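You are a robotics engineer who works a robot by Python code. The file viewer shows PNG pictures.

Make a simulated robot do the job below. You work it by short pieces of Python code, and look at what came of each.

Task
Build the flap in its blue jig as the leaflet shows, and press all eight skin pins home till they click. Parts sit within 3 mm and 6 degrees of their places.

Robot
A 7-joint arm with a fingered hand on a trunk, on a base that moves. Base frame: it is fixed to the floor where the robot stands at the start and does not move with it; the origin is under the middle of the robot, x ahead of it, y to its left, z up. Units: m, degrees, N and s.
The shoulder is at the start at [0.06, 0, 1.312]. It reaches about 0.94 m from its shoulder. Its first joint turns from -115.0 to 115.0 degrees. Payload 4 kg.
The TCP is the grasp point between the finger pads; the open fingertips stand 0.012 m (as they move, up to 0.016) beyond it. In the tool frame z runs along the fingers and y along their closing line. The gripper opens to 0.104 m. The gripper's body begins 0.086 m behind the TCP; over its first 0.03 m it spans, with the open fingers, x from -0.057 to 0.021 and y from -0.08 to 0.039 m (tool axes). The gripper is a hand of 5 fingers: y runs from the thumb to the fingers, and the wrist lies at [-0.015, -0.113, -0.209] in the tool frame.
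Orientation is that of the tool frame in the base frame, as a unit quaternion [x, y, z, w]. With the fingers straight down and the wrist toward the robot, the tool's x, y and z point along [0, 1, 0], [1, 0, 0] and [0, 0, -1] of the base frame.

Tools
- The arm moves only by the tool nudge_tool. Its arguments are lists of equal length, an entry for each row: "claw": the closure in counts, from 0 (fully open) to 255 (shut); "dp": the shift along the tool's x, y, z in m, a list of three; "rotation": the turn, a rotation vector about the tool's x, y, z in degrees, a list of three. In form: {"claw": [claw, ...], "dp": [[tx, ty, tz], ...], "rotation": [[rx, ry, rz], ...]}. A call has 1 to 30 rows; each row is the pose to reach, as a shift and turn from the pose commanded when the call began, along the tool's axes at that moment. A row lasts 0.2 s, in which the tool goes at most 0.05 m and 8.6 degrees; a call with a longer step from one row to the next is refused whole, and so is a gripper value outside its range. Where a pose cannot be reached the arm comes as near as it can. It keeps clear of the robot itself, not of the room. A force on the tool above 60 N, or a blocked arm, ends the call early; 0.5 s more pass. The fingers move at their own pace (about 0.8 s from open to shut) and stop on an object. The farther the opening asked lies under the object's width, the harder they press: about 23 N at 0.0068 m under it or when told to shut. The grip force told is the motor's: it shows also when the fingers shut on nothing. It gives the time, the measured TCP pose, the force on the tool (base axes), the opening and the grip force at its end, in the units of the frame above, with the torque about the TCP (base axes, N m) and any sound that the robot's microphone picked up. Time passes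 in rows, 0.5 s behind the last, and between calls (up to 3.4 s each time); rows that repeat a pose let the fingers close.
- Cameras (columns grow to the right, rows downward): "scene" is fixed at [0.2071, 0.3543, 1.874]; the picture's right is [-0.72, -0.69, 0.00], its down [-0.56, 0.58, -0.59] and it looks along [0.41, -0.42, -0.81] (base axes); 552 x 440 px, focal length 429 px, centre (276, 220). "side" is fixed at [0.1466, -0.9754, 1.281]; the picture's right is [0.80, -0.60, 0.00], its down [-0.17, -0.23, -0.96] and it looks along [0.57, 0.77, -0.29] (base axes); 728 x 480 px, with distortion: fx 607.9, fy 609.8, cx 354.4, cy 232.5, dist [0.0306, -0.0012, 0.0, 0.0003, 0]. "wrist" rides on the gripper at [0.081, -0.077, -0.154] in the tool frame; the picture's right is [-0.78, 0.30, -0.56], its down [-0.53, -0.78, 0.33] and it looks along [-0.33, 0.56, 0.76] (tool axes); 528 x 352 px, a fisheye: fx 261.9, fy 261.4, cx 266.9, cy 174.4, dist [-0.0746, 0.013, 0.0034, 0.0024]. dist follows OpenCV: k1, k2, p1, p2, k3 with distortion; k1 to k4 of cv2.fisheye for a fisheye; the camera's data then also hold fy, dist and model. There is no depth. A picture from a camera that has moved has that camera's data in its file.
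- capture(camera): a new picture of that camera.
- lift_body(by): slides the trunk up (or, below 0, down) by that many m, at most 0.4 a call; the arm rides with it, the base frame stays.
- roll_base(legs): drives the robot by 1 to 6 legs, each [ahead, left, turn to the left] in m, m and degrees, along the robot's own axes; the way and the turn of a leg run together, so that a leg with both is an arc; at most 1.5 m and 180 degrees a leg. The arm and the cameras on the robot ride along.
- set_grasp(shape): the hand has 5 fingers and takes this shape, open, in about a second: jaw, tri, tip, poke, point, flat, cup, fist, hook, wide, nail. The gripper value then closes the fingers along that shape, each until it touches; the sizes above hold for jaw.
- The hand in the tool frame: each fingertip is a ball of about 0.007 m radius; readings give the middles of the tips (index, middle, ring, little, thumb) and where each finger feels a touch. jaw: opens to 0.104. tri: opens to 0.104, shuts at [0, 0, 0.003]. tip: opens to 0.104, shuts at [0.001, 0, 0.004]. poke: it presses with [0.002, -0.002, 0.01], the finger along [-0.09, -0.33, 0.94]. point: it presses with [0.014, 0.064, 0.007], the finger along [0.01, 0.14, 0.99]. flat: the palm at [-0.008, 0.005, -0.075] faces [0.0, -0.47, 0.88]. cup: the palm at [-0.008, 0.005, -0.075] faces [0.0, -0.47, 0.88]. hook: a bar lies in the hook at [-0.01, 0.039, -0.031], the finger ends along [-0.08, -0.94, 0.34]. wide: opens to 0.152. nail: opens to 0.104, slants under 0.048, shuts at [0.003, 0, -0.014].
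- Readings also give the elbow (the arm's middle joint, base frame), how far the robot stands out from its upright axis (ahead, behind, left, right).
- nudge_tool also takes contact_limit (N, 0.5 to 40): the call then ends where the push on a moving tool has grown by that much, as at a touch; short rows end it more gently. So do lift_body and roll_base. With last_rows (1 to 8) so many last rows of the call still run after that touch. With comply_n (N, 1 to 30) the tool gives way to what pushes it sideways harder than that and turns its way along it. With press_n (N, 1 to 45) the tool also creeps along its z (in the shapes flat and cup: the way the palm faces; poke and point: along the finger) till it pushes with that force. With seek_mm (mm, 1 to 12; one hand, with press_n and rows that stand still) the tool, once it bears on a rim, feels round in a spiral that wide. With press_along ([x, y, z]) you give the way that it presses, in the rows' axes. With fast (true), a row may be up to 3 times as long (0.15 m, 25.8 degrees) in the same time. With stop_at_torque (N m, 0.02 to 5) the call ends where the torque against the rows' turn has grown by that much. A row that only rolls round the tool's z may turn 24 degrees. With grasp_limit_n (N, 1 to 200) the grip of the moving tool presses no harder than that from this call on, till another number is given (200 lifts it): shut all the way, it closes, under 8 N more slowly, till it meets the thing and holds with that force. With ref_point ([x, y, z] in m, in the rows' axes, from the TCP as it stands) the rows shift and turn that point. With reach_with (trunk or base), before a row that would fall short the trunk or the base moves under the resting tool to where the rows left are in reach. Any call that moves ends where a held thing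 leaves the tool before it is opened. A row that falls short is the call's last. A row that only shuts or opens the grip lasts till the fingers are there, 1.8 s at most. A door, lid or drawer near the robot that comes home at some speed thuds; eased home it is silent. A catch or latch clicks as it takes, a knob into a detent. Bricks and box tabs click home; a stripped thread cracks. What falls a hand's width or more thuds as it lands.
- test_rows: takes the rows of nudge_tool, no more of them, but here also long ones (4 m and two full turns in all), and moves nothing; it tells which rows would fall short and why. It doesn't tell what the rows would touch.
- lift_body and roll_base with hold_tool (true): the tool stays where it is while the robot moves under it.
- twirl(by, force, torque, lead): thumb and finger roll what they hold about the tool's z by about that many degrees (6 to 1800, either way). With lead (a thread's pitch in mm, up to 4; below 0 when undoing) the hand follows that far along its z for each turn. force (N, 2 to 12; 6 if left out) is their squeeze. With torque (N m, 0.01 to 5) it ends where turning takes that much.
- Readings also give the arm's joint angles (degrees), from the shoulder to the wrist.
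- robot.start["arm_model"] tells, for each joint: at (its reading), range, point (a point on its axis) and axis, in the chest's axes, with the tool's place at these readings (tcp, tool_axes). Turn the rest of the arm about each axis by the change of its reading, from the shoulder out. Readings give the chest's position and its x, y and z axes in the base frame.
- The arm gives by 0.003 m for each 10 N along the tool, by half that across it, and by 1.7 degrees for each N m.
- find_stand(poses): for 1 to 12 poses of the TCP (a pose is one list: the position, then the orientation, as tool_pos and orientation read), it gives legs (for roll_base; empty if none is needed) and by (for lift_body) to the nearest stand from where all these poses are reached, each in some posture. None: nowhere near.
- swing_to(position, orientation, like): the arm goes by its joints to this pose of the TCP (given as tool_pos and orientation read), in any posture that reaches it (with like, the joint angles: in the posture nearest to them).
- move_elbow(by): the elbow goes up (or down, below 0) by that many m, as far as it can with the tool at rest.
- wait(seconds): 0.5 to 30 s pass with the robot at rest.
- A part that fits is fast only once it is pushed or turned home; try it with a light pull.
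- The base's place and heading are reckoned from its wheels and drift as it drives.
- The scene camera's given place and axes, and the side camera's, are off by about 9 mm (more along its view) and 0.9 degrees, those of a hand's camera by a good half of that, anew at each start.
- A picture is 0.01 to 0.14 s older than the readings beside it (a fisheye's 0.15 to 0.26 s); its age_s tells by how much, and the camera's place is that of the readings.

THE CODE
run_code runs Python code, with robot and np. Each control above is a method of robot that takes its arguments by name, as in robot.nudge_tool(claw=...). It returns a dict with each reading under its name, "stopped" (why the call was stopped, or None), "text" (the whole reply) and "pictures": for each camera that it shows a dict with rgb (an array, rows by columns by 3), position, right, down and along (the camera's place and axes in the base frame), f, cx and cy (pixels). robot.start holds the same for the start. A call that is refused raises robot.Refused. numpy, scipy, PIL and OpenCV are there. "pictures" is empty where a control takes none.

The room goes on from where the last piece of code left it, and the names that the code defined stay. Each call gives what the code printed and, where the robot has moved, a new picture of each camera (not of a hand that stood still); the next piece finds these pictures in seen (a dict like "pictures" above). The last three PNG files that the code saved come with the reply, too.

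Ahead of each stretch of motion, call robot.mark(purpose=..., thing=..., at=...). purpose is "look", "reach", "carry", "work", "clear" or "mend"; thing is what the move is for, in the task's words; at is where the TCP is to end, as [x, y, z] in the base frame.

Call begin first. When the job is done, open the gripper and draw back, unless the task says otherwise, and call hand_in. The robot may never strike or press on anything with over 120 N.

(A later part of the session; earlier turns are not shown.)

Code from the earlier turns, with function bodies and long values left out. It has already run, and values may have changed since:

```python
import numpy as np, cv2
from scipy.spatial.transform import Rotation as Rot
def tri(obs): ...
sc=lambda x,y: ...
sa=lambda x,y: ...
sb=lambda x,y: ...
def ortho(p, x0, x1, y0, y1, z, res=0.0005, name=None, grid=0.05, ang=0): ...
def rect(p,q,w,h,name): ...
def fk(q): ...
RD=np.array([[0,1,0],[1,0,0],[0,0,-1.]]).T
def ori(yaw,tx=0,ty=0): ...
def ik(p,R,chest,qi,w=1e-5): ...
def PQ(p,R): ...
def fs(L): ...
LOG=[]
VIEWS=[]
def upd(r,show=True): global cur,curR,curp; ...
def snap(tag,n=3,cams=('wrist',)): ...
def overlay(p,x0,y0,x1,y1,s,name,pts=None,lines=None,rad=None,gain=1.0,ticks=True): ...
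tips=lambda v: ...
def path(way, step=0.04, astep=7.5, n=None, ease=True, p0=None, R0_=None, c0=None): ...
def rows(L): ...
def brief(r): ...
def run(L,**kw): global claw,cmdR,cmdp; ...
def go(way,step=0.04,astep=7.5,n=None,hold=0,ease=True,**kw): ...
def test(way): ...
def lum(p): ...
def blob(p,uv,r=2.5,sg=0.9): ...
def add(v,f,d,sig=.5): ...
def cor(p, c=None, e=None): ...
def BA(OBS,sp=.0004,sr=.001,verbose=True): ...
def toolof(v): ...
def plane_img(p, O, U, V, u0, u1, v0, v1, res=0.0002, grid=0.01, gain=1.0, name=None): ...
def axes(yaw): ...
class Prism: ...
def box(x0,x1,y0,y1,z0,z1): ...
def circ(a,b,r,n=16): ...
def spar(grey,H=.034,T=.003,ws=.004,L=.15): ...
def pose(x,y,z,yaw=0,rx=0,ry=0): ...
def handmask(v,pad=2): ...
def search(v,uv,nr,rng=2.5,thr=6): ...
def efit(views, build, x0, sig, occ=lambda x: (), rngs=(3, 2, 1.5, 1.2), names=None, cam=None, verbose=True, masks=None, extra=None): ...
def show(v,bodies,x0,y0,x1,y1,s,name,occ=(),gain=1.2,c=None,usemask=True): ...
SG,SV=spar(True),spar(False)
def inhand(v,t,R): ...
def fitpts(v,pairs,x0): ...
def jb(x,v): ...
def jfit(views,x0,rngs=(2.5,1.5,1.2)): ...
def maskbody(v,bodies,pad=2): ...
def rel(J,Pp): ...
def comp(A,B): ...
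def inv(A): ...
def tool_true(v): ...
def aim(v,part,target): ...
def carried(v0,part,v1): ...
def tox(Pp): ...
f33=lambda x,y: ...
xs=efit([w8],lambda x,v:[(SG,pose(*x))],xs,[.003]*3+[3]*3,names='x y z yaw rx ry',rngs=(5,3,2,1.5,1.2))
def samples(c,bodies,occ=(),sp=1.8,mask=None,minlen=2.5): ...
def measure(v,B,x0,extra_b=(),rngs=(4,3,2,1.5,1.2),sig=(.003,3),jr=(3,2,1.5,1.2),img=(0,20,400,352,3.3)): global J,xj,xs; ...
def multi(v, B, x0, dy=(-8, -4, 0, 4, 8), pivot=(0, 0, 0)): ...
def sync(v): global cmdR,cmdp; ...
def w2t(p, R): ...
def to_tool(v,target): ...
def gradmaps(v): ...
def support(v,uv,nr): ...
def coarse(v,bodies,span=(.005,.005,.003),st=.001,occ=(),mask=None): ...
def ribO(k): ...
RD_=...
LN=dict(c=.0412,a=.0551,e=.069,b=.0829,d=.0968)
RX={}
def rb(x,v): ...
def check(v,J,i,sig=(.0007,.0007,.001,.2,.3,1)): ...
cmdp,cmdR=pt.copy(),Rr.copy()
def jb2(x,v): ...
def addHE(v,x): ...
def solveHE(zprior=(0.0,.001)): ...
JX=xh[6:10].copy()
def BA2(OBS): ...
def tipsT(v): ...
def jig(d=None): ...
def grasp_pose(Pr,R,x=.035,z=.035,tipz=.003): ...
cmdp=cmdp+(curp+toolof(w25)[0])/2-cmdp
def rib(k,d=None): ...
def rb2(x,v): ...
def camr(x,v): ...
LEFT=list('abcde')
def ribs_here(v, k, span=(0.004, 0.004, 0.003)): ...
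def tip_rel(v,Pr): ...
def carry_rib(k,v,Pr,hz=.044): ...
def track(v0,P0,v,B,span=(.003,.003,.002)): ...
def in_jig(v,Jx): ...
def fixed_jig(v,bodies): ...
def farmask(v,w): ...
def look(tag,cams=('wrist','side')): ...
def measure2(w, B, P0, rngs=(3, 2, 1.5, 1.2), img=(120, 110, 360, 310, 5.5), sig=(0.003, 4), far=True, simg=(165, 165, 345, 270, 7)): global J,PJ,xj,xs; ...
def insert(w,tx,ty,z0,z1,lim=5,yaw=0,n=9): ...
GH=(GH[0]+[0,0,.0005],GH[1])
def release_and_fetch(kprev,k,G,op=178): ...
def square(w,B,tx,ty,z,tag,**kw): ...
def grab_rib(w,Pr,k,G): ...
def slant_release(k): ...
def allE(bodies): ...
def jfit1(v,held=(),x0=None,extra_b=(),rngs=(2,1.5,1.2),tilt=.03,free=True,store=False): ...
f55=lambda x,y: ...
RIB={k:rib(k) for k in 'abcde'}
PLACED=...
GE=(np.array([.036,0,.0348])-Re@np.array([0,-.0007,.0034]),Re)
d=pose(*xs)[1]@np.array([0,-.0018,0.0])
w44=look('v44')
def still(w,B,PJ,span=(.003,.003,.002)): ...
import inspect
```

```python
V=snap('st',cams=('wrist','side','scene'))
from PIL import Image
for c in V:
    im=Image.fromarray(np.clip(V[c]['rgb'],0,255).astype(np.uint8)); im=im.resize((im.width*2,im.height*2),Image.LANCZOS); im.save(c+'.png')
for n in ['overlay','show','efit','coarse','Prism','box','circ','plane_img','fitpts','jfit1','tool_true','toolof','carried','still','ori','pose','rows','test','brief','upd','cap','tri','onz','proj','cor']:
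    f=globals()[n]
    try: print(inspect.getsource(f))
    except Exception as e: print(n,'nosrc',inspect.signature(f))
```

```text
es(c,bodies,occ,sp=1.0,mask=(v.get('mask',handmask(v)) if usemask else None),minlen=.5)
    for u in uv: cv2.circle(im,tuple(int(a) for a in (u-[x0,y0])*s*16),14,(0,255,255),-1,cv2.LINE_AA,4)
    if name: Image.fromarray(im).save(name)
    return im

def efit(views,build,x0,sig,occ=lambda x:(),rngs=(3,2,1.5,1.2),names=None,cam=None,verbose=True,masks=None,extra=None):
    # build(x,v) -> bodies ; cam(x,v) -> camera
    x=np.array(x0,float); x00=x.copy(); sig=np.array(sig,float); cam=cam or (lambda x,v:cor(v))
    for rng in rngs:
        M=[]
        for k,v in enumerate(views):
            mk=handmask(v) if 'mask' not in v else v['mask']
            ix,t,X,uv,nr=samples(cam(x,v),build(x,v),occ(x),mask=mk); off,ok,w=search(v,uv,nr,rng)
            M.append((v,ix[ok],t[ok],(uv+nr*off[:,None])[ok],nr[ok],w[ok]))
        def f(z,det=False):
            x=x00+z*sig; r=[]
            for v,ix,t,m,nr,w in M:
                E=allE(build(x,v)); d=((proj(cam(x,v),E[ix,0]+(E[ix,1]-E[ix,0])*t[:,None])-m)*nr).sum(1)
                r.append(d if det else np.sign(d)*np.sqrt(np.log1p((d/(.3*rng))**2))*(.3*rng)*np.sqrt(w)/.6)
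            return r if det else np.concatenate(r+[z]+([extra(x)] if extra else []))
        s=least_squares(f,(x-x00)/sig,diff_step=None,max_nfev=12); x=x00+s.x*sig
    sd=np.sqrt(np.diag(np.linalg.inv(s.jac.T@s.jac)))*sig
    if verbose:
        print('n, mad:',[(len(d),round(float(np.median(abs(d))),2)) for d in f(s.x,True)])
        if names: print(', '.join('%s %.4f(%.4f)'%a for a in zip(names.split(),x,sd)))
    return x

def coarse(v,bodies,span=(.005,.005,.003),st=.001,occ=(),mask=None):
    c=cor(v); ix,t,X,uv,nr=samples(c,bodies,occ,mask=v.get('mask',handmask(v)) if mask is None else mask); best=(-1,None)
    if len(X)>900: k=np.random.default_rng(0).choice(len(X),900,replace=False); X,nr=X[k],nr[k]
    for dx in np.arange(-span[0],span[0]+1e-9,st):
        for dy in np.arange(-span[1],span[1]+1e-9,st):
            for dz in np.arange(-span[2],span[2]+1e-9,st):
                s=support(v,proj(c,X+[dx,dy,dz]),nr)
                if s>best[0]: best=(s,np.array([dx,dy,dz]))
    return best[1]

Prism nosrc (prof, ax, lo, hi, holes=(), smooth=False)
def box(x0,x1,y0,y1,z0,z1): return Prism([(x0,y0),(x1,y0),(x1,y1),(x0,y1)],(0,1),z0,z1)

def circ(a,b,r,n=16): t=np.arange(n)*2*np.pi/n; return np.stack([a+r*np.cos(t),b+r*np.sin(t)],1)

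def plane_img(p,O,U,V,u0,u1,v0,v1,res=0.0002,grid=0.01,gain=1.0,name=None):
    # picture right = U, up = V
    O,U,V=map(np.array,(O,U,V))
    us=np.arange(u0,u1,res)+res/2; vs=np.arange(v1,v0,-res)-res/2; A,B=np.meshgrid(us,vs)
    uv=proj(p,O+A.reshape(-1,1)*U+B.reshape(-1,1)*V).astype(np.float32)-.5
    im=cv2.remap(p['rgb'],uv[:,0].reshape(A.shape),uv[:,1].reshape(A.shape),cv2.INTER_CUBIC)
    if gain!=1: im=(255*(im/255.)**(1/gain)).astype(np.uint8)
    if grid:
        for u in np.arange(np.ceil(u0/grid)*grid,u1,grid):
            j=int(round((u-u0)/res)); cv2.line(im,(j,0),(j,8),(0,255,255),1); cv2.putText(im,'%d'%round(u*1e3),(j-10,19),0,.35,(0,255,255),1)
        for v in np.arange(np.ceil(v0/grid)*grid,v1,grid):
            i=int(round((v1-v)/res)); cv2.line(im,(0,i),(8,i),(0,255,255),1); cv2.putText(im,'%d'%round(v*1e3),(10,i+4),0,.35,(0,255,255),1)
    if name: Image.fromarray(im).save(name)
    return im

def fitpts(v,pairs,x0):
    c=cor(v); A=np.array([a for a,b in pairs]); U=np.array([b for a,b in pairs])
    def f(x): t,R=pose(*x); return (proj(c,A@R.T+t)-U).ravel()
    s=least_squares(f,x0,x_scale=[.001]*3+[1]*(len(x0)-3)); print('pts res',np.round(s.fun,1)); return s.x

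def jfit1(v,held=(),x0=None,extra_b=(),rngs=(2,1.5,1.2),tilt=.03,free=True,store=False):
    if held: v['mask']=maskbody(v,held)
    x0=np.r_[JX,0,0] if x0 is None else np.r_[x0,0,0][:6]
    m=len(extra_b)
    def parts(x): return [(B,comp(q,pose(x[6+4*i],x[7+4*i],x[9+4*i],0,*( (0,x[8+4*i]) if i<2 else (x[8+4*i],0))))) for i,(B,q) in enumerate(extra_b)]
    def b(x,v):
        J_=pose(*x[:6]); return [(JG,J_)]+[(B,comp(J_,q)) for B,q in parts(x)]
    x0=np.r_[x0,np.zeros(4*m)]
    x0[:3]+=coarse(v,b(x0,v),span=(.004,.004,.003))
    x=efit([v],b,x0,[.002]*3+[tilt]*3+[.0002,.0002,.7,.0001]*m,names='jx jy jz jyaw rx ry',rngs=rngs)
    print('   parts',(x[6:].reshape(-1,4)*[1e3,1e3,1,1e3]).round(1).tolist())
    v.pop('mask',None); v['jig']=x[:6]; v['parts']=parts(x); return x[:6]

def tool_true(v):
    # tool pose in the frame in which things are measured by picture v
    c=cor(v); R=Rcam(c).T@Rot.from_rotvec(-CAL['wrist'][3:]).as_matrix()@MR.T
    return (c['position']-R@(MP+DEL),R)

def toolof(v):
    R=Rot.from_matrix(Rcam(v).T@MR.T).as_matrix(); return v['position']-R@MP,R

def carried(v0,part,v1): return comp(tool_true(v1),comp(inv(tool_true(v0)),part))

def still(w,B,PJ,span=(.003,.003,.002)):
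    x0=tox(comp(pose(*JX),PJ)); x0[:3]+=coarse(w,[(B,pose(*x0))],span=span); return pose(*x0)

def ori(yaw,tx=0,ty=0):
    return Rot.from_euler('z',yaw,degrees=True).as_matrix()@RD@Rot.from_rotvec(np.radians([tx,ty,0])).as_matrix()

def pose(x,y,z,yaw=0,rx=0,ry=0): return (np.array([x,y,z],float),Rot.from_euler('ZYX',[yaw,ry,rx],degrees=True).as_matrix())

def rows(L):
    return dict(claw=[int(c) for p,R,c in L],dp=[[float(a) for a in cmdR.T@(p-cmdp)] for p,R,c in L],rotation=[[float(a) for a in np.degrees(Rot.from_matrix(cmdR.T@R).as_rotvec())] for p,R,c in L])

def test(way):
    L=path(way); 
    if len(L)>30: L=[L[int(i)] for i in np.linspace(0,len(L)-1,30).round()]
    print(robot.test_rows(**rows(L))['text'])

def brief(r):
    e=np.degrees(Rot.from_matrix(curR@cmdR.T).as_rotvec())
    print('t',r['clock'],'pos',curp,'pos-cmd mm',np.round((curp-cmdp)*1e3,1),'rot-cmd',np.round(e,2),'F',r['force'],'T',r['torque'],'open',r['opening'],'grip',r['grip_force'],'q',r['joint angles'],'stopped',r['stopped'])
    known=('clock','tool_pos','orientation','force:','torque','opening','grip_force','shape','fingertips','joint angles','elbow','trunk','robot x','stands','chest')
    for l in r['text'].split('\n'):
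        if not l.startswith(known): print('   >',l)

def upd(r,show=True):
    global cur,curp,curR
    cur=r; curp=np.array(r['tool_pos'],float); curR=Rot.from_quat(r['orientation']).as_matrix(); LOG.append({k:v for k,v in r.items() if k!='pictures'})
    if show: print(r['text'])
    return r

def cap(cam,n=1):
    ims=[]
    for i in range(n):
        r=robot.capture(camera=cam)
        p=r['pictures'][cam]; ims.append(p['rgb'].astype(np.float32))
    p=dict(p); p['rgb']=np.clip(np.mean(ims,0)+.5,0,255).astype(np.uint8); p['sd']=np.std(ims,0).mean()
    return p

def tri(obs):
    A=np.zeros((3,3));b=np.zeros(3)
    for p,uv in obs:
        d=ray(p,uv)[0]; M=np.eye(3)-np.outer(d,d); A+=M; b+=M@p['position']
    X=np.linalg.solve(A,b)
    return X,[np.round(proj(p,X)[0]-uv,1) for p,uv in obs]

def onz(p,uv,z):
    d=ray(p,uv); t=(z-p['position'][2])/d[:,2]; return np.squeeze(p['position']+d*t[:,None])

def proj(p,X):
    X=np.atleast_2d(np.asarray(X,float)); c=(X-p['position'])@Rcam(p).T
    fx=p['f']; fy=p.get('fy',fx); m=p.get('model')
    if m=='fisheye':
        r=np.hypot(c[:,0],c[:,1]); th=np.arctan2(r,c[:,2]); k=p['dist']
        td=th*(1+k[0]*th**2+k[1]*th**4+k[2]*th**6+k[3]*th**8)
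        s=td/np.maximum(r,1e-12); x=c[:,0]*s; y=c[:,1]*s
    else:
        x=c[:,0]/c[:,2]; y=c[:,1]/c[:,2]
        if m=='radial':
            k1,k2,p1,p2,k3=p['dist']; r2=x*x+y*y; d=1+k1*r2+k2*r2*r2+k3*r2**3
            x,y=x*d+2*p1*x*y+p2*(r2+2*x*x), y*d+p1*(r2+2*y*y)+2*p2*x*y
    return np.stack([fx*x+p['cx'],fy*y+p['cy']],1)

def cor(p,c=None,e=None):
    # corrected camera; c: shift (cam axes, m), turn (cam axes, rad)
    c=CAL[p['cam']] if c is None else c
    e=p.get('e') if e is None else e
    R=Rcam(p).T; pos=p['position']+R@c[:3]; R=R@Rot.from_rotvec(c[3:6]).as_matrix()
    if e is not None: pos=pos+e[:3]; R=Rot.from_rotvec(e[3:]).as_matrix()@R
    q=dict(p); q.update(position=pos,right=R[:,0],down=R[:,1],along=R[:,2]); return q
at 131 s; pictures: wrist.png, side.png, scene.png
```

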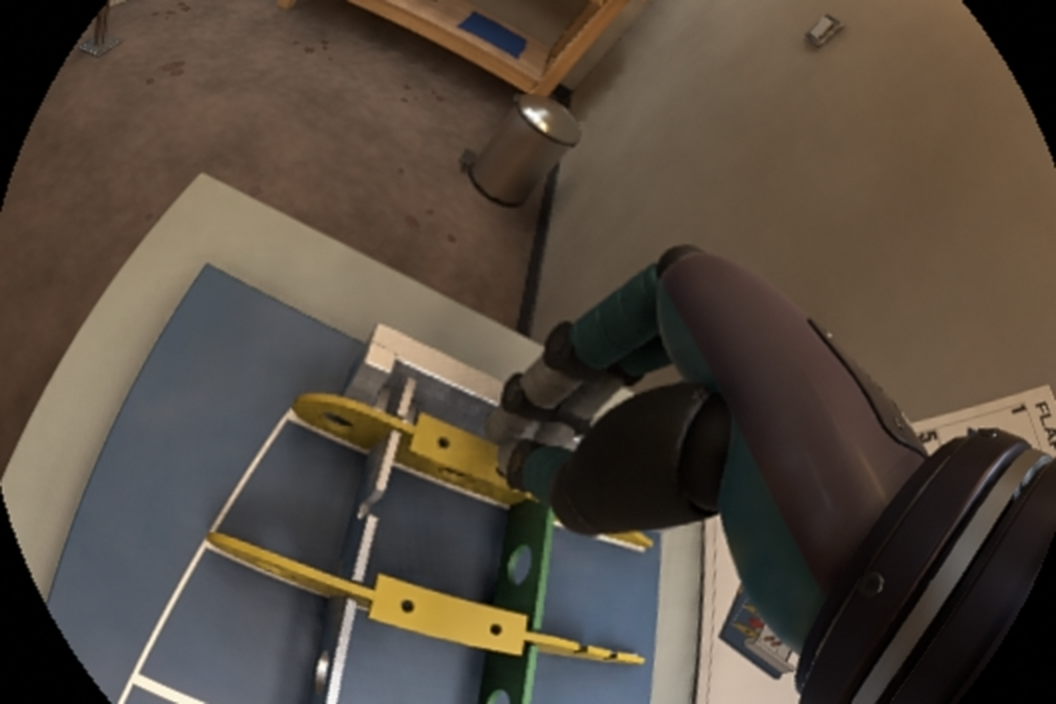

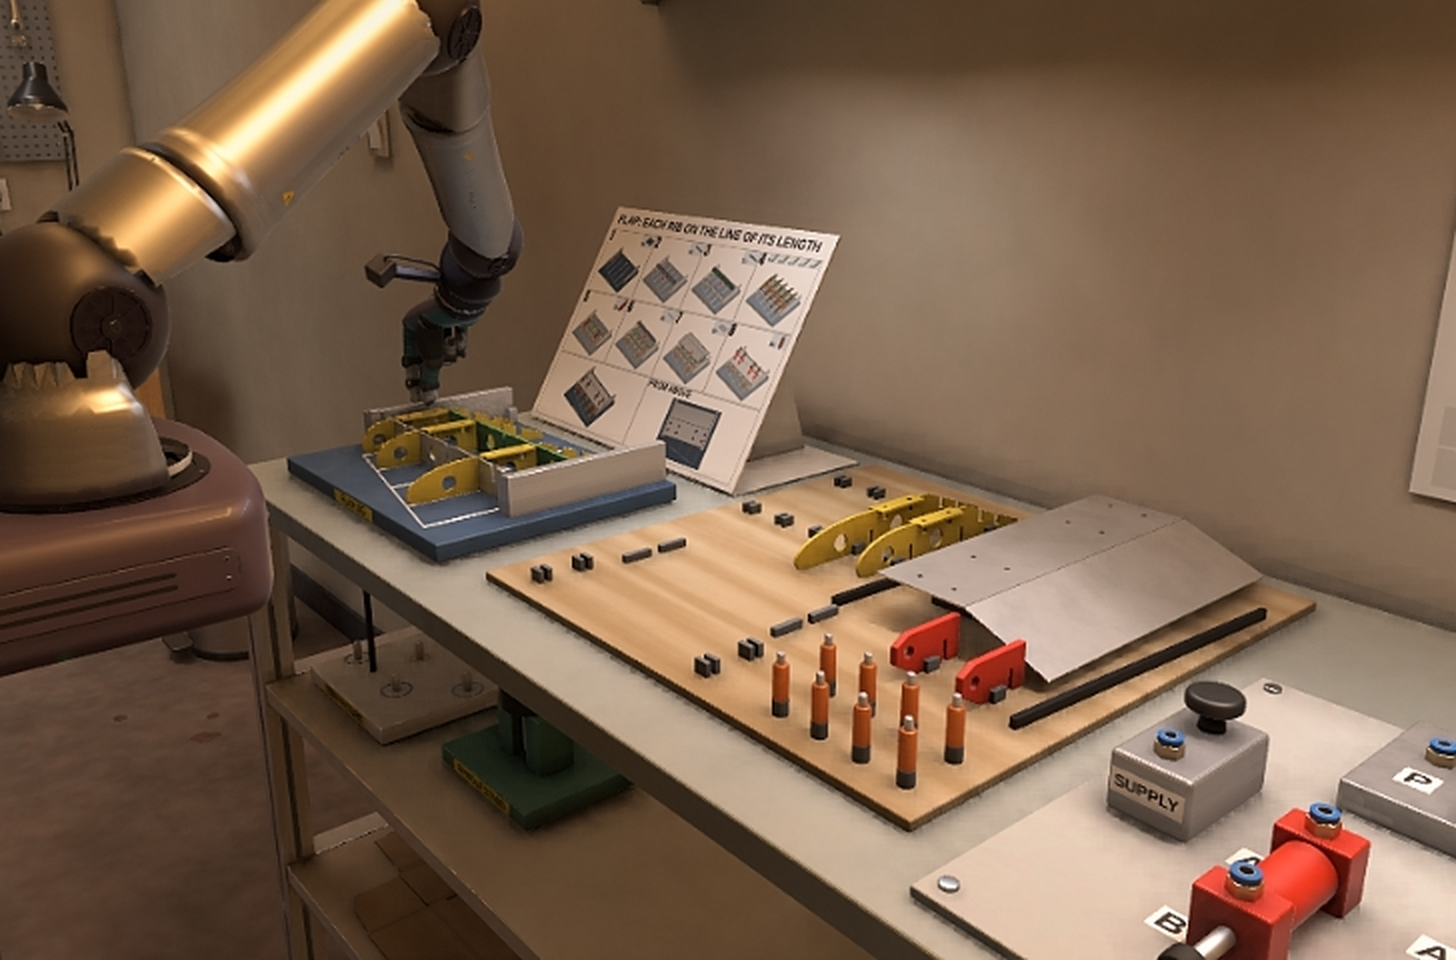

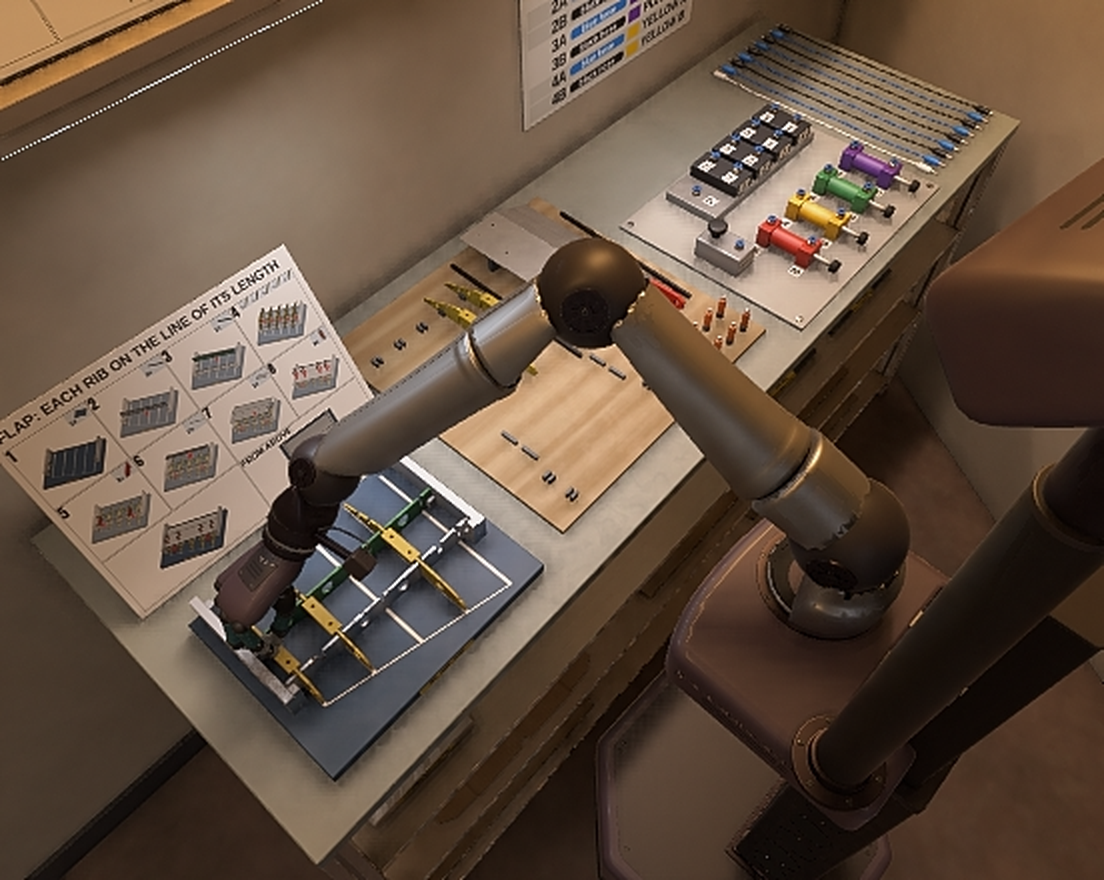

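```python
print(cur['fingertips']); print(cur['text'])
print([ (i,v['tag'],v['cam']) for i,v in enumerate(VIEWS)])
for k in 'de':
    print(k,LN[k] if isinstance(LN,dict) else LN, type(RIB[k]),len(RIB[k]))
    for P in RIB[k]:
        print({a:(np.round(np.array(b)*1e3,1).tolist() if a in('prof',) else None) for a,b in P.__dict__.items() if a=='prof'}, list(P.__dict__.keys()))
print(RD_)
w=V['wrist']; c=cor(w); T=tool_true(w)
plane_img(c,T[0],T[1][:,1],-T[1][:,2],-.07,.07,-.02,.09,res=.00015,gain=1.6,name='a.png')
```

```text
[[0.0094, 0.0026, 0.0045], [-0.0093, 0.0037, 0.0024], [-0.0246, -0.006, -0.0637], [-0.036, -0.0072, -0.069], [-0.0001, -0.0054, 0.0019]]
clock: 131.2
tool_pos: [0.7096, 0.3086, 0.9392]
orientation: [0.035, 0.996, 0.072, -0.029]
force: [-0.5, -0.4, 0.4]
mean force: [0.07, 0.14, -0.24]
torque: [0.04, 0.02, 0.04]
opening: 0.0001
grip_force: 6.3
shape: tri
fingertips: [[0.0094, 0.0026, 0.0045], [-0.0093, 0.0037, 0.0024], [-0.0246, -0.006, -0.0637], [-0.036, -0.0072, -0.069], [-0.0001, -0.0054, 0.0019]]
joint angles: [-15.8, 56.3, 31.1, 78.7, 28.9, 27.9, -79.3]
elbow: [0.5639, -0.0663, 1.3358]
joints allow a turn about the tool's z of: [180.0, -80.0]
trunk travel left (down, up): [-0.723, 0.267]
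robot x, y, heading: [0.2195, -0.1449, 0.1]
stands out: [0.557, 0.276, 0.494, 0.276]
chest position: [0.2235, -0.1452, 1.1422]
chest axes: [[1.0, -0.0014, -0.0018], [0.0014, 1.0, -0.0017], [0.0018, 0.0016, 1.0]]
[(0, 'v1', 'wrist'), (1, 'v1', 'scene'), (2, 'v1', 'side'), (3, 'v2', 'wrist'), (4, 'v2', 'scene'), (5, 'v2', 'side'), (6, 'v3', 'wrist'), (7, 'v3', 'scene'), (8, 'v3', 'side'), (9, 'v4', 'wrist'), (10, 'v4', 'scene'), (11, 'v4', 'side'), (12, 'v5', 'wrist'), (13, 'v5', 'scene'), (14, 'v5', 'side'), (15, 'v6', 'wrist'), (16, 'v6', 'scene'), (17, 'v6', 'side'), (18, 'v7', 'wrist'), (19, 'v7', 'scene'), (20, 'v7', 'side'), (21, 'v7b', 'wrist'), (22, 'v8', 'wrist'), (23, 'v9', 'wrist'), (24, 'v10', 'wrist'), (25, 'v11', 'wrist'), (26, 'v12', 'wrist'), (27, 'v13', 'wrist'), (28, 'v14', 'wrist'), (29, 'v14', 'side'), (30, 'v14', 'scene'), (31, 'v15', 'wrist'), (32, 'v16', 'wrist'), (33, 'v17', 'wrist'), (34, 'v18', 'wrist'), (35, 'v19', 'wrist'), (36, 'v20', 'wrist'), (37, 'v21', 'wrist'), (38, 'v22', 'wrist'), (39, 'v23', 'wrist'), (40, 'v24', 'wrist'), (41, 'v25', 'wrist'), (42, 'v25', 'side'), (43, 'v26', 'wrist'), (44, 'v27', 'wrist'), (45, 'v28', 'wrist'), (46, 'v29', 'wrist'), (47, 'v29s', 'side'), (48, 'v30', 'wrist'), (49, 'v30', 'side'), (50, 'v31', 'wrist'), (51, 'v31', 'side'), (52, 'v32', 'wrist'), (53, 'gb', 'wrist'), (54, 'v34', 'wrist'), (55, 'v34', 'side'), (56, 'v35', 'wrist'), (57, 'v35', 'side'), (58, 'v36', 'wrist'), (59, 'v36', 'side'), (60, 'v37', 'wrist'), (61, 'gc', 'wrist'), (62, 'gc2', 'wrist'), (63, 'v39', 'wrist'), (64, 'v39', 'side'), (65, 'v40', 'wrist'), (66, 'v40', 'side'), (67, 'v41', 'wrist'), (68, 'v41', 'side'), (69, 'v42', 'wrist'), (70, 'v42', 'side'), (71, 'v43', 'wrist'), (72, 'v43', 'side'), (73, 'v44', 'wrist'), (74, 'v44', 'side'),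 (75, 'st', 'wrist'), (76, 'st', 'side'), (77, 'st', 'scene')]
d 0.0968 <class 'list'> 2
{'prof': [[-91.6, 2.0], [-83.6, 0.0], [-3.5, 0.0], [-2.0, 4.0], [-2.0, 18.0], [2.0, 18.0], [2.0, 4.0], [3.5, 0.0], [66.5, 0.0], [68.0, 4.0], [68.0, 18.0], [72.0, 18.0], [72.0, 4.0], [73.5, 0.0], [155.2, 0.0], [155.2, 6.4], [125.1, 18.1], [125.1, 8.8], [118.1, 8.8], [118.1, 20.8], [100.4, 27.6], [100.4, 16.9], [93.4, 16.9], [93.4, 30.3], [78.1, 36.3], [63.9, 36.3], [63.9, 33.3], [6.1, 33.3], [6.1, 36.3], [-0.0, 36.3], [-24.0, 35.8], [-42.5, 34.2], [-58.2, 31.7], [-71.3, 28.3], [-81.8, 24.1], [-89.5, 19.4], [-94.1, 14.3], [-95.6, 8.9]]} ['prof', 'ax', 'lo', 'hi', 'holes', 'smooth', 'c', 'sharp']
{'prof': [[6.1, -8.0], [63.9, -8.0], [63.9, 8.0], [6.1, 8.0]]} ['prof', 'ax', 'lo', 'hi', 'holes', 'smooth', 'c']
e 0.069 <class 'list'> 2
{'prof': [[-63.8, 2.0], [-55.8, 0.0], [-3.5, 0.0], [-2.0, 4.0], [-2.0, 18.0], [2.0, 18.0], [2.0, 4.0], [3.5, 0.0], [66.5, 0.0], [68.0, 4.0], [68.0, 18.0], [72.0, 18.0], [72.0, 4.0], [73.5, 0.0], [155.2, 0.0], [155.2, 6.4], [125.1, 18.1], [125.1, 8.8], [118.1, 8.8], [118.1, 20.8], [100.4, 27.6], [100.4, 16.9], [93.4, 16.9], [93.4, 30.3], [78.1, 36.3], [63.9, 36.3], [63.9, 33.3], [6.1, 33.3], [6.1, 36.3], [-0.0, 36.3], [-17.0, 35.8], [-30.1, 34.2], [-41.3, 31.7], [-50.6, 28.3], [-58.0, 24.1], [-63.5, 19.4], [-66.7, 14.3], [-67.8, 8.9]]} ['prof', 'ax', 'lo', 'hi', 'holes', 'smooth', 'c', 'sharp']
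{'prof': [[6.1, -8.0], [63.9, -8.0], [63.9, 8.0], [6.1, 8.0]]} ['prof', 'ax', 'lo', 'hi', 'holes', 'smooth', 'c']
{'H': 0.0363, 'T': 0.003, 'f0': 0.0061, 'f1': 0.0639, 'fw': 0.008024639919474006, 'ft': 0.003, 'xk': 0.07808288218747088, 'xt': 0.15515910303069946, 'zt': 0.006397291544193533, 'n1': 0.09693890483386976, 'n2': 0.1216, 'nw': 0.0035, 'z1': 0.016911332087192293, 'z2': 0.008770727354728999, 'sd': 0.018, 'hz': 0.0162, 'hr': 0.0078, 'nz': 0.00893265856213621, 'dL': -0.0011521762916713234, 'ex': 0.845701687108314, 'hx': -0.0304, 'hk': 0.3334430508974155, 'hz2': 0.015141597002561343, 'hr2': 0.0078, 'pr': 0.0022, 'p0': 0.018, 'p1': 0.052}
at 131 s; pictures: a.png
```

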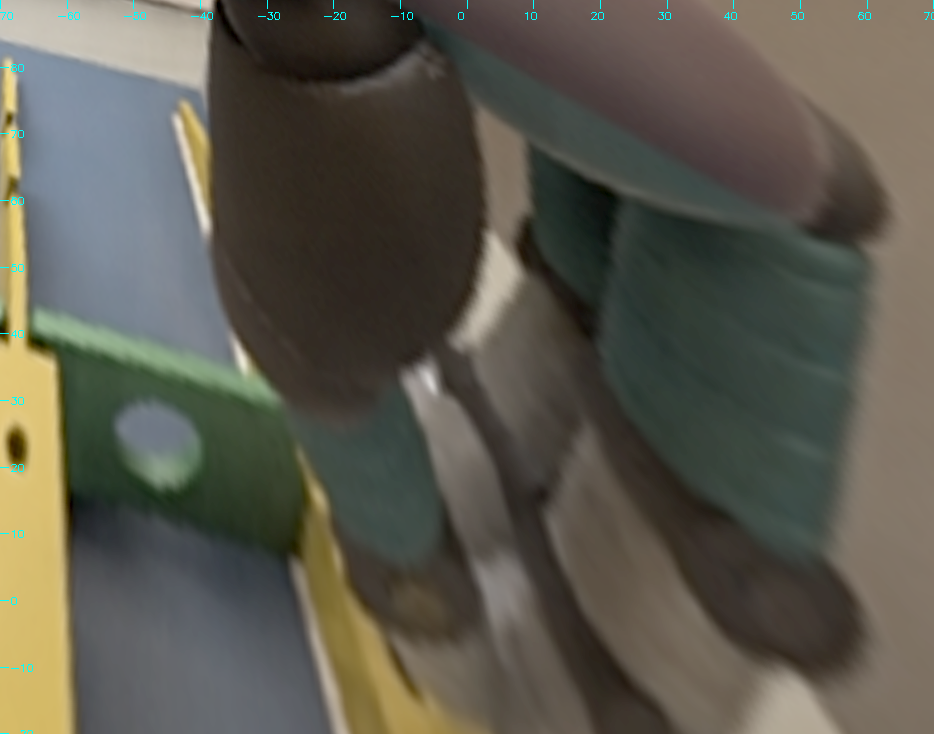

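```python
for k in 'de':
    P=RIB[k][0]; print(k,[ (np.round(np.mean(h,0)*1e3,1), round(float(np.ptp(np.array(h)[:,0]))*500,1)) for h in P.holes])
    im=np.zeros((400,2800),np.uint8); f=lambda a:np.round((np.array(a)+[.11,0])*1e4).astype(np.int32)
    cv2.fillPoly(im,[f(P.prof)],1)
    for h in P.holes: cv2.fillPoly(im,[f(h)],0)
    zz,xx=np.nonzero(im); A=len(xx)*.01; Vw=A*3; Vf=58*16*3
    print('vol cm3',(Vw+Vf)/1e3,'com',((xx.mean()*.1-110)*Vw+35*Vf)/(Vw+Vf),(zz.mean()*.1*Vw+34.8*Vf)/(Vw+Vf))
for r in LOG:
    m=[l for l in r['text'].split('\n') if l.startswith('mean force')]
    print(r['clock'],np.round(r['tool_pos'],3),r['opening'],r['grip_force'],m[0][11:] if m else '',r['torque'],r['shape'] if 'shape' in r else '')
```

```text
d [(array([35. , 16.2]), 7.8), (array([-39.3,  15.1]), 7.8)]
vol cm3 22.527300000000004 com 22.498709166211682 18.10121958690123
e [(array([35. , 16.2]), 7.8), (array([-30. ,  15.1]), 7.8)]
vol cm3 19.93626 com 34.596712623129925 18.36640031781287
0.0 [ 0.26  -0.364  1.17 ] 0.1038 0.0  [-0.03, -0.02, -0.02] jaw
2.3 [ 0.48 -0.51  1.17] 0.1038 0.2  [0.01, -0.03, -0.01] jaw
4.4 [ 0.57  -0.381  1.038] 0.0671 2.5  [-0.03, 0.01, -0.03] jaw
6.5 [ 0.609 -0.224  0.976] 0.0338 0.1  [-0.03, -0.01, -0.02] jaw
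8.6 [ 0.623 -0.222  0.897] 0.0245 0.1  [0.0, 0.02, 0.0] jaw
11.0 [ 0.624 -0.221  0.901] 0.0033 23.4  [1.43, 0.31, 0.15] [-0.01, 0.0, 0.2] jaw
15.7 [0.669 0.18  0.969] 0.003 23.0  [0.15, 0.17, -0.96] [0.0, 0.01, -0.03] jaw
17.5 [0.672 0.185 0.96 ] 0.003 22.8  [0.0, -0.01, 0.02] jaw
18.5 [0.673 0.184 0.96 ] 0.003 22.7  [0.16, -0.03, -0.68] [-0.02, 0.04, -0.02] jaw
20.6 [0.674 0.183 0.956] 0.0024 23.0  [0.46, -4.27, 0.6] [-0.05, -0.02, -0.14] jaw
22.5 [0.672 0.182 0.961] 0.0015 9.9  [-0.01, 0.07, -0.76] [0.01, 0.02, 0.0] jaw
24.4 [0.674 0.184 0.958] 0.0016 9.7  [-0.27, 0.04, -0.9] [0.01, -0.02, 0.03] jaw
26.8 [0.673 0.183 0.938] 0.0017 10.2  [0.09, -0.25, -0.56] [0.01, -0.02, 0.02] jaw
29.2 [0.674 0.182 0.913] 0.002 10.1  [-0.26, -0.83, 3.33] [0.0, 0.02, 0.0] jaw
32.5 [0.673 0.152 0.976] 0.0541 0.0  [0.04, 0.01, 0.02] jaw
33.5 [0.673 0.152 0.976] 0.0971 0.0  [-0.03, 0.02, 0.01] tri
37.8 [ 0.668 -0.224  0.921] 0.0238 0.1  [-0.13, 0.14, -0.15] [-0.01, 0.01, 0.03] tri
40.7 [ 0.668 -0.221  0.9  ] 0.0018 9.9  [0.57, 0.23, 0.28] [-0.04, -0.01, 0.02] tri
45.6 [0.747 0.184 0.966] 0.002 10.0  [-0.1, 0.11, -0.83] [0.0, 0.02, 0.01] tri
47.3 [0.745 0.183 0.957] 0.0005 9.9  [-0.16, -0.34, -0.77] [-0.04, 0.03, 0.0] tri
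49.9 [0.746 0.183 0.938] 0.0005 10.2  [0.14, 1.24, -0.79] [0.06, -0.01, -0.03] tri
51.6 [0.744 0.185 0.929] 0.0012 10.2  [-0.06, 0.02, 0.02] tri
53.9 [0.743 0.184 0.931] 0.0014 9.9  [0.02, -0.01, 0.03] tri
54.9 [0.744 0.184 0.932] 0.0013 10.1  [-0.04, 0.15, -0.74] [0.02, 0.01, 0.0] tri
57.9 [0.745 0.184 0.909] 0.0013 10.3  [-0.71, -1.59, 3.87] [-0.01, 0.02, -0.03] tri
60.4 [0.746 0.156 0.99 ] 0.035 0.1  [0.02, -0.01, 0.02] tri
65.1 [ 0.844 -0.09   1.134] 0.0353 0.1  [0.0, 0.0, -0.01] tri
67.8 [ 0.844 -0.088  0.97 ] 0.0353 0.1  [0.0, 0.0, 0.0] tri
69.6 [ 0.934 -0.083  0.928] 0.0311 0.0  [0.3, 0.14, -0.01] [-0.02, -0.01, 0.01] tri
71.1 [ 0.934 -0.086  0.909] 0.0283 0.1  [0.01, 0.04, -0.07] [-0.01, 0.0, 0.0] tri
73.7 [ 0.932 -0.085  0.907] 0.0133 10.1  [0.08, 0.03, -0.06] [0.0, 0.05, -0.01] tri
78.6 [0.706 0.245 0.964] 0.0046 10.6  [0.15, 0.07, -0.29] [0.0, -0.02, -0.01] tri
80.5 [0.705 0.244 0.946] 0.0045 10.1  [-0.13, -0.14, -0.44] [0.01, -0.06, -0.01] tri
83.3 [0.704 0.244 0.905] 0.0045 10.0  [0.45, 0.54, 3.72] [0.01, 0.03, 0.02] tri
85.9 [0.705 0.245 0.952] 0.0303 0.1  [-0.02, 0.02, 0.03] tri
90.0 [ 0.934 -0.132  0.926] 0.0242 0.1  [0.31, 0.03, 0.06] [-0.04, 0.0, -0.01] tri
93.7 [ 0.934 -0.132  0.895] 0.0074 10.0  [-0.05, -0.11, -0.13] [-0.01, 0.04, -0.02] tri
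98.1 [0.712 0.116 0.951] 0.0057 9.8  [0.26, -0.07, -0.79] [0.02, 0.02, 0.04] tri
99.6 [0.71  0.115 0.941] 0.0058 10.2  [0.11, -0.01, -0.54] [-0.04, 0.03, 0.0] tri
102.4 [0.71  0.115 0.904] 0.0056 9.7  [0.99, 0.09, 3.41] [-0.01, -0.01, -0.01] tri
105.2 [0.71  0.115 0.952] 0.0326 0.0  [0.03, 0.0, -0.01] tri
109.1 [ 0.936 -0.182  0.924] 0.0256 0.1  [0.33, 0.02, -0.04] [-0.01, -0.01, -0.06] tri
112.3 [ 0.935 -0.179  0.896] 0.0098 0.1  [0.06, 0.01, -0.1] [0.01, 0.0, -0.04] tri
113.5 [ 0.935 -0.179  0.896] 0.0039 9.6  [0.19, -0.14, 0.06] [0.0, 0.02, 0.0] tri
119.3 [0.702 0.31  0.956] 0.0035 10.1  [-0.12, 0.09, -0.48] [0.0, 0.02, -0.01] tri
120.9 [0.703 0.311 0.943] 0.0035 9.8  [-0.26, 0.12, -0.43] [-0.02, 0.0, -0.02] tri
123.3 [0.703 0.312 0.921] 0.0029 10.0  [0.05, 0.01, -0.02] tri
125.8 [0.702 0.311 0.958] 0.0285 0.0  [-0.37, -0.24, -0.14] [0.0, 0.01, 0.0] tri
128.3 [0.709 0.311 0.939] 0.0265 0.0  [-0.1, -0.05, -0.21] [0.0, -0.03, 0.02] tri
131.2 [0.71  0.309 0.939] 0.0001 6.3  [0.07, 0.14, -0.24] [0.04, 0.02, 0.04] tri
at 131 s; pictures: none, as the robot has not moved
```

```python
def gpose(x,y,z,yaw=90,roll=6,pitch=0):
    # tool pose in a part's frame; roll>0: tool y tilts up; pitch>0: fingers point toward tool -x
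    return (np.array([x,y,z]),Rot.from_euler('z',yaw,degrees=True).as_matrix()@RD@Rot.from_euler('YX',[-pitch,-roll],degrees=True).as_matrix())
GN=gpose(-.035,.0006,.0314,87.2,6,4); print(GN[1], GH[1])
print(((np.array(cur['fingertips'])[[0,1,4]]@GN[1].T+GN[0])*1e3).round(1))
p,R=comp(pose(*RX['d']),GN); print(p)
way=[(cmdp+[0,-.015,.03],None,225),([.745,.11,.985],R,195),([.82,-.1,.975],R,195),(p+[-.008,.01,.048],R,198),(p+[0,0,.028],R,198)]
test(way)
```

```text
[[-0.9964  0.0413  0.0744]
 [ 0.0487  0.9937  0.101 ]
 [-0.0698  0.1043 -0.9921]] [[-0.9769  0.0183  0.2129]
 [ 0.0492  0.9888  0.1412]
 [-0.208   0.1484 -0.9668]]
[[-43.9   4.1  26.6]
 [-25.4   4.1  30.1]
 [-35.   -4.6  29. ]]
[ 0.8685 -0.2305  0.9012]
every row is in reach
fingertips at the last pose, as now bent (base frame): [[0.859, -0.226, 0.925], [0.877, -0.226, 0.928], [0.888, -0.242, 0.994], [0.899, -0.244, 1.0], [0.868, -0.234, 0.927]]
at 131 s; pictures: scene, wrist, side
```

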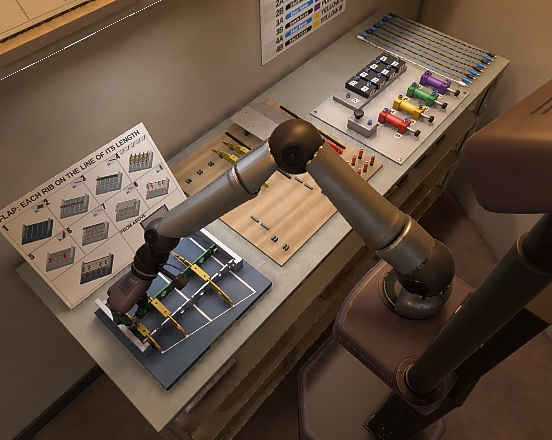

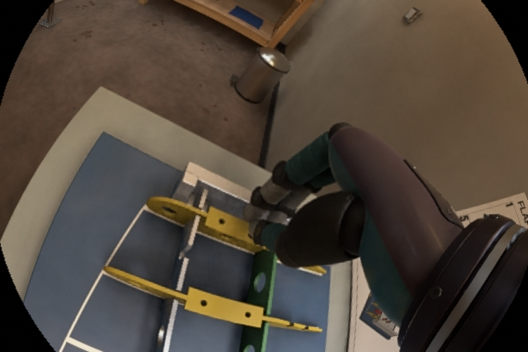

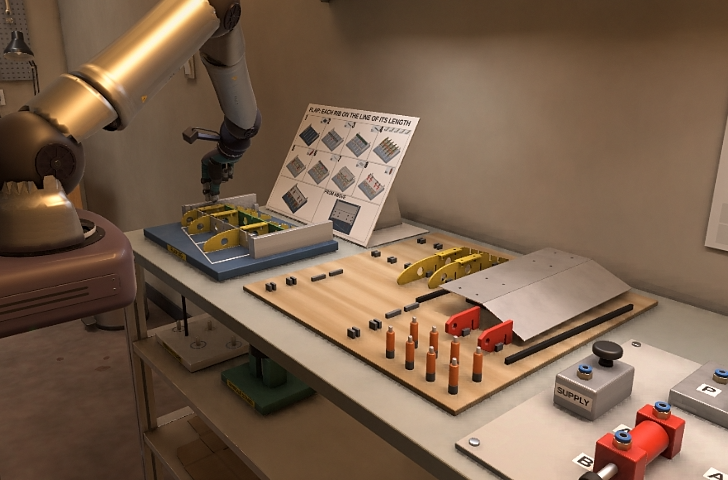

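```python
robot.mark(purpose='reach',thing='rib for line 5',at=[float(a) for a in p])
go(way,hold=3)
wd=snap('d0'); Pr,bs=ribs_here(wd,'d'); tip_rel(wd,Pr)
show(wd,bs,60,60,460,340,3,'a.png')
```

```text
t 136.2 pos [ 0.8668 -0.2291  0.9308] pos-cmd mm [-1.7  1.4  1.6] rot-cmd [-0.02  0.11  0.12] F [0.3, -0.5, -0.1] T [-0.03, 0.0, 0.04] open 0.0245 grip 0.0 q [31.7, 66.6, 25.8, 53.9, 18.8, 74.2, -116.9] stopped None
   > mean force: [0.3, -0.06, 0.02]
   > joints allow a turn about the tool's z of: [110.0, -70.0]
n, mad: [(530, 0.22)]
shift [ 0.0725 -0.6651  0.791   0.0443  0.2178] [-0.0795  0.5497]
tips in part frame mm [[-44.8, 23.0, 57.2], [-27.6, 21.5, 59.2], [-36.7, -16.3, 54.8]]
at 136 s; pictures: scene, wrist, side, a.png
```

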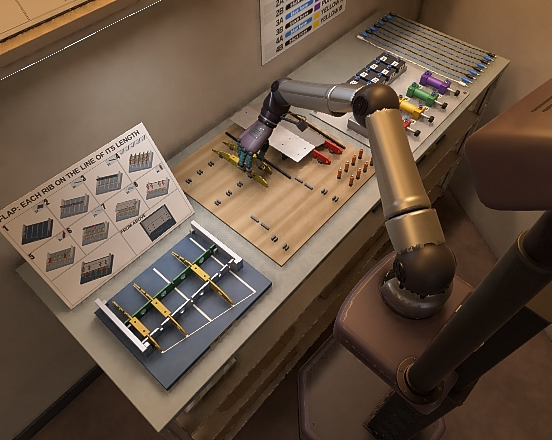

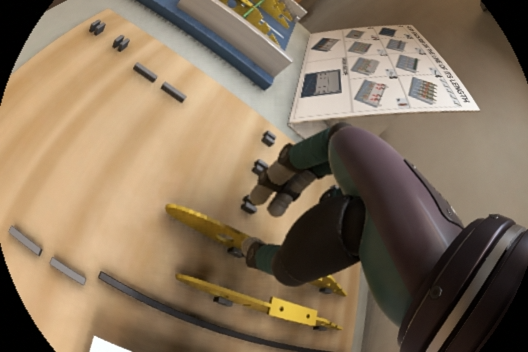

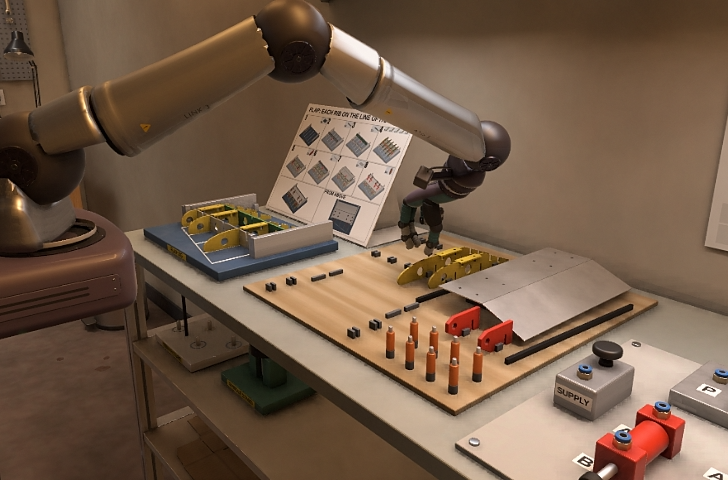

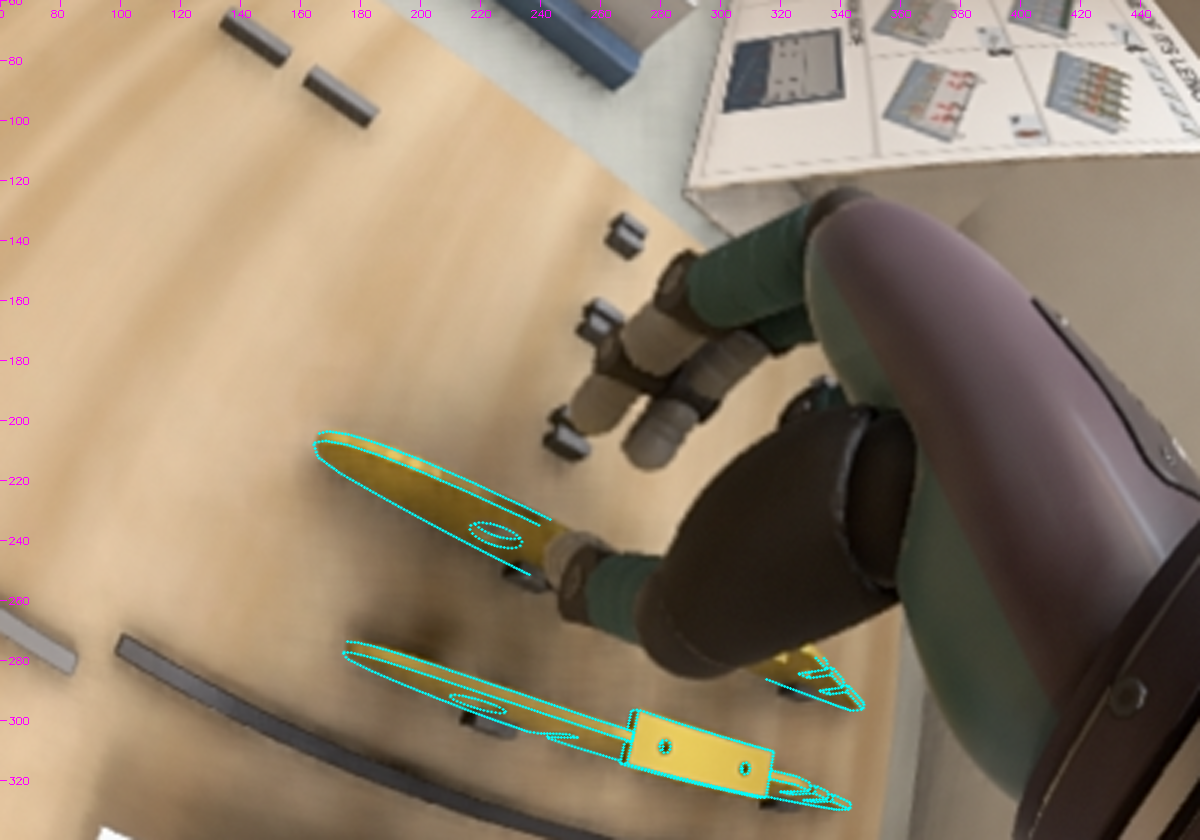

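```python
p,R=to_tool(wd,comp(Pr,GN))
L=path([(p,R,200)],n=5)+[(p,R,215)]+[(p,R,255)]*6
run(L,grasp_limit_n=14)
vd=snap('gd'); Pr,bs=ribs_here(vd,'d',span=(.003,.003,.002)); tip_rel(vd,Pr)
show(vd,bs,120,120,400,340,4,'a.png')
```

```text
t 139.9 pos [ 0.8694 -0.2307  0.8993] pos-cmd mm [-1.3  2.  -0.9] rot-cmd [-0.26 -0.12 -0.08] F [0.3, 0.7, 0.1] T [0.01, 0.02, -0.01] open 0.0004 grip 13.9 q [31.7, 70.2, 25.7, 52.5, 18.6, 72.4, -118.5] stopped None
   > mean force: [0.13, 0.02, 0.19]
   > touch: [[0.0076, 0.0014, 0.0041], [-0.0097, 0.0014, 0.0037], -, -, [-0.0001, -0.0024, 0.0029]]
   > joints allow a turn about the tool's z of: [270.0, -70.0]
n, mad: [(532, 0.23)]
shift [ 0.1509 -1.7663  0.2281  0.1548  0.7661] [-0.5154  1.8877]
tips in part frame mm [[-42.0, 6.3, 26.0], [-23.4, 7.7, 28.1], [-35.0, -5.9, 28.7]]
at 140 s; pictures: scene, wrist, side, a.png
```

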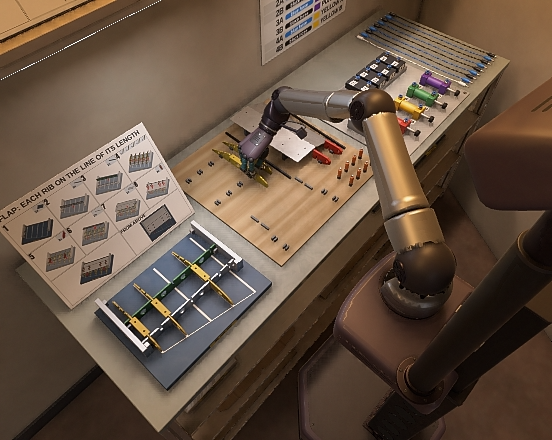

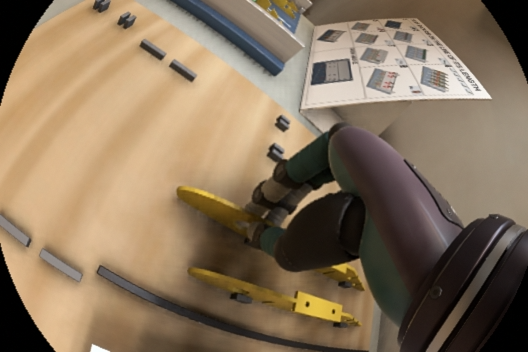

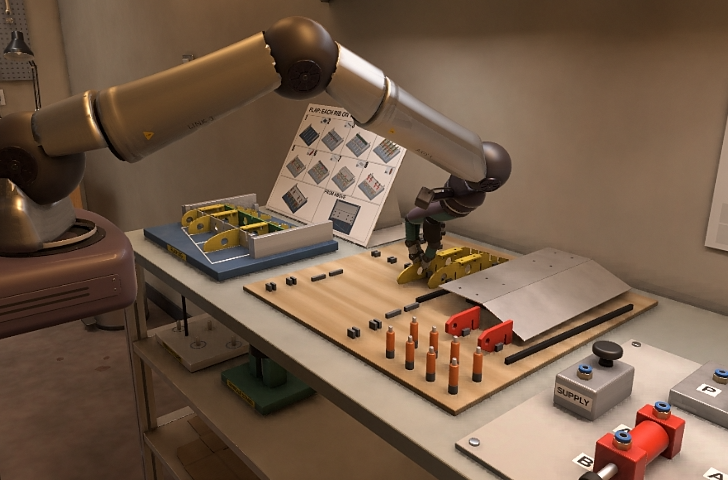

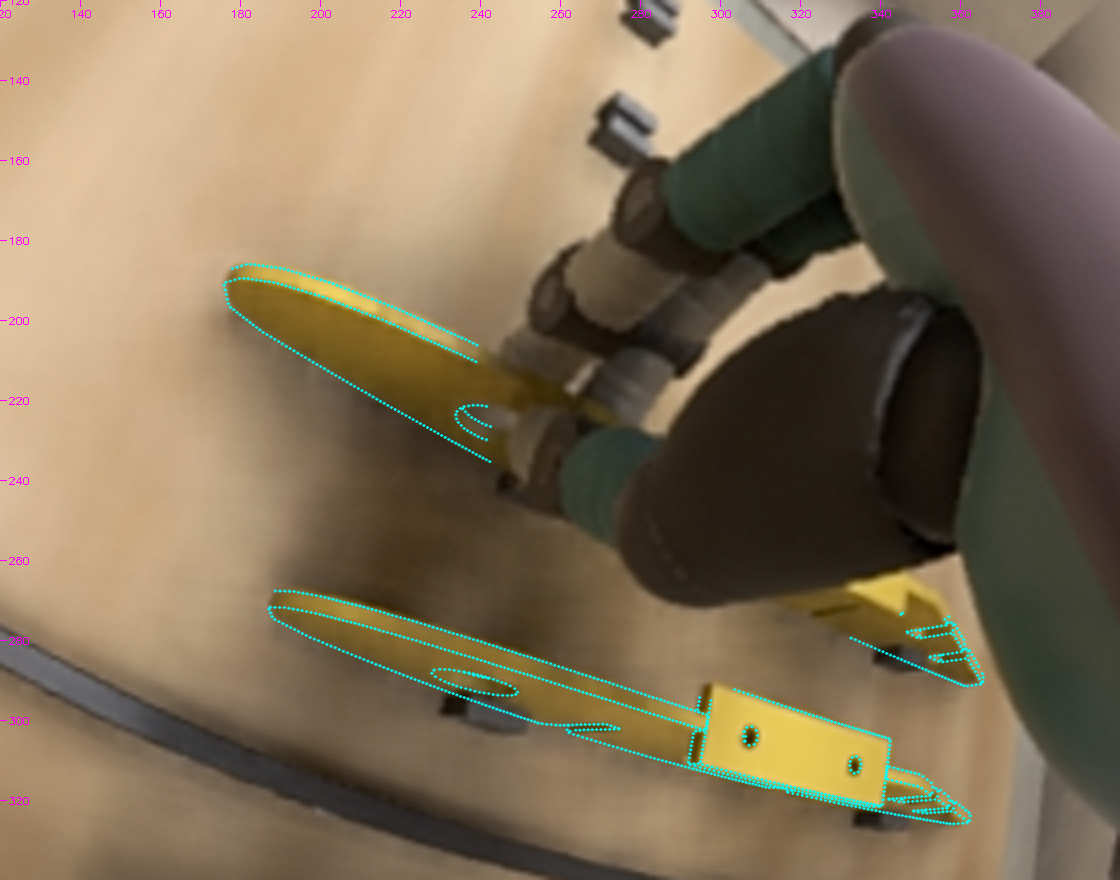

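```python
tg=comp(pose(*JX),pose(-.035,-.13,.031))[0]
robot.mark(purpose='carry',thing='rib for line 5',at=[float(a) for a in tg])
p0=cmdp.copy()
L=path([(p0+[0,0,.016],None)],step=.008,ease=False)+[(p0+[0,0,.027],cmdR,255)]+[(p0+[0,0,.036],cmdR,255)]*3
run(L)
v=look('d1')
P0=carried(vd,Pr,v)
show(v,[(RIB['d'],P0)],120,120,400,340,4,'a.png')
show(v['far'][0],[(RIB['d'],P0)],380,210,540,300,7,'b.png')
```

```text
t 141.4 pos [ 0.8693 -0.2316  0.936 ] pos-cmd mm [-1.4  1.1 -0.2] rot-cmd [-0.26 -0.01 -0.08] F [-0.3, 0.0, 0.0] T [0.04, 0.02, 0.02] open 0.0004 grip 13.5 q [32.0, 66.7, 26.3, 53.2, 18.8, 74.6, -116.4] stopped None
   > mean force: [0.04, 0.14, -0.33]
   > touch: [[0.0079, 0.0014, 0.0044], [-0.0096, 0.0006, 0.0025], -, -, [0.0003, -0.002, 0.003]]
   > joints allow a turn about the tool's z of: [260.0, -60.0]
at 141 s; pictures: scene, wrist, side, a.png, b.png
```

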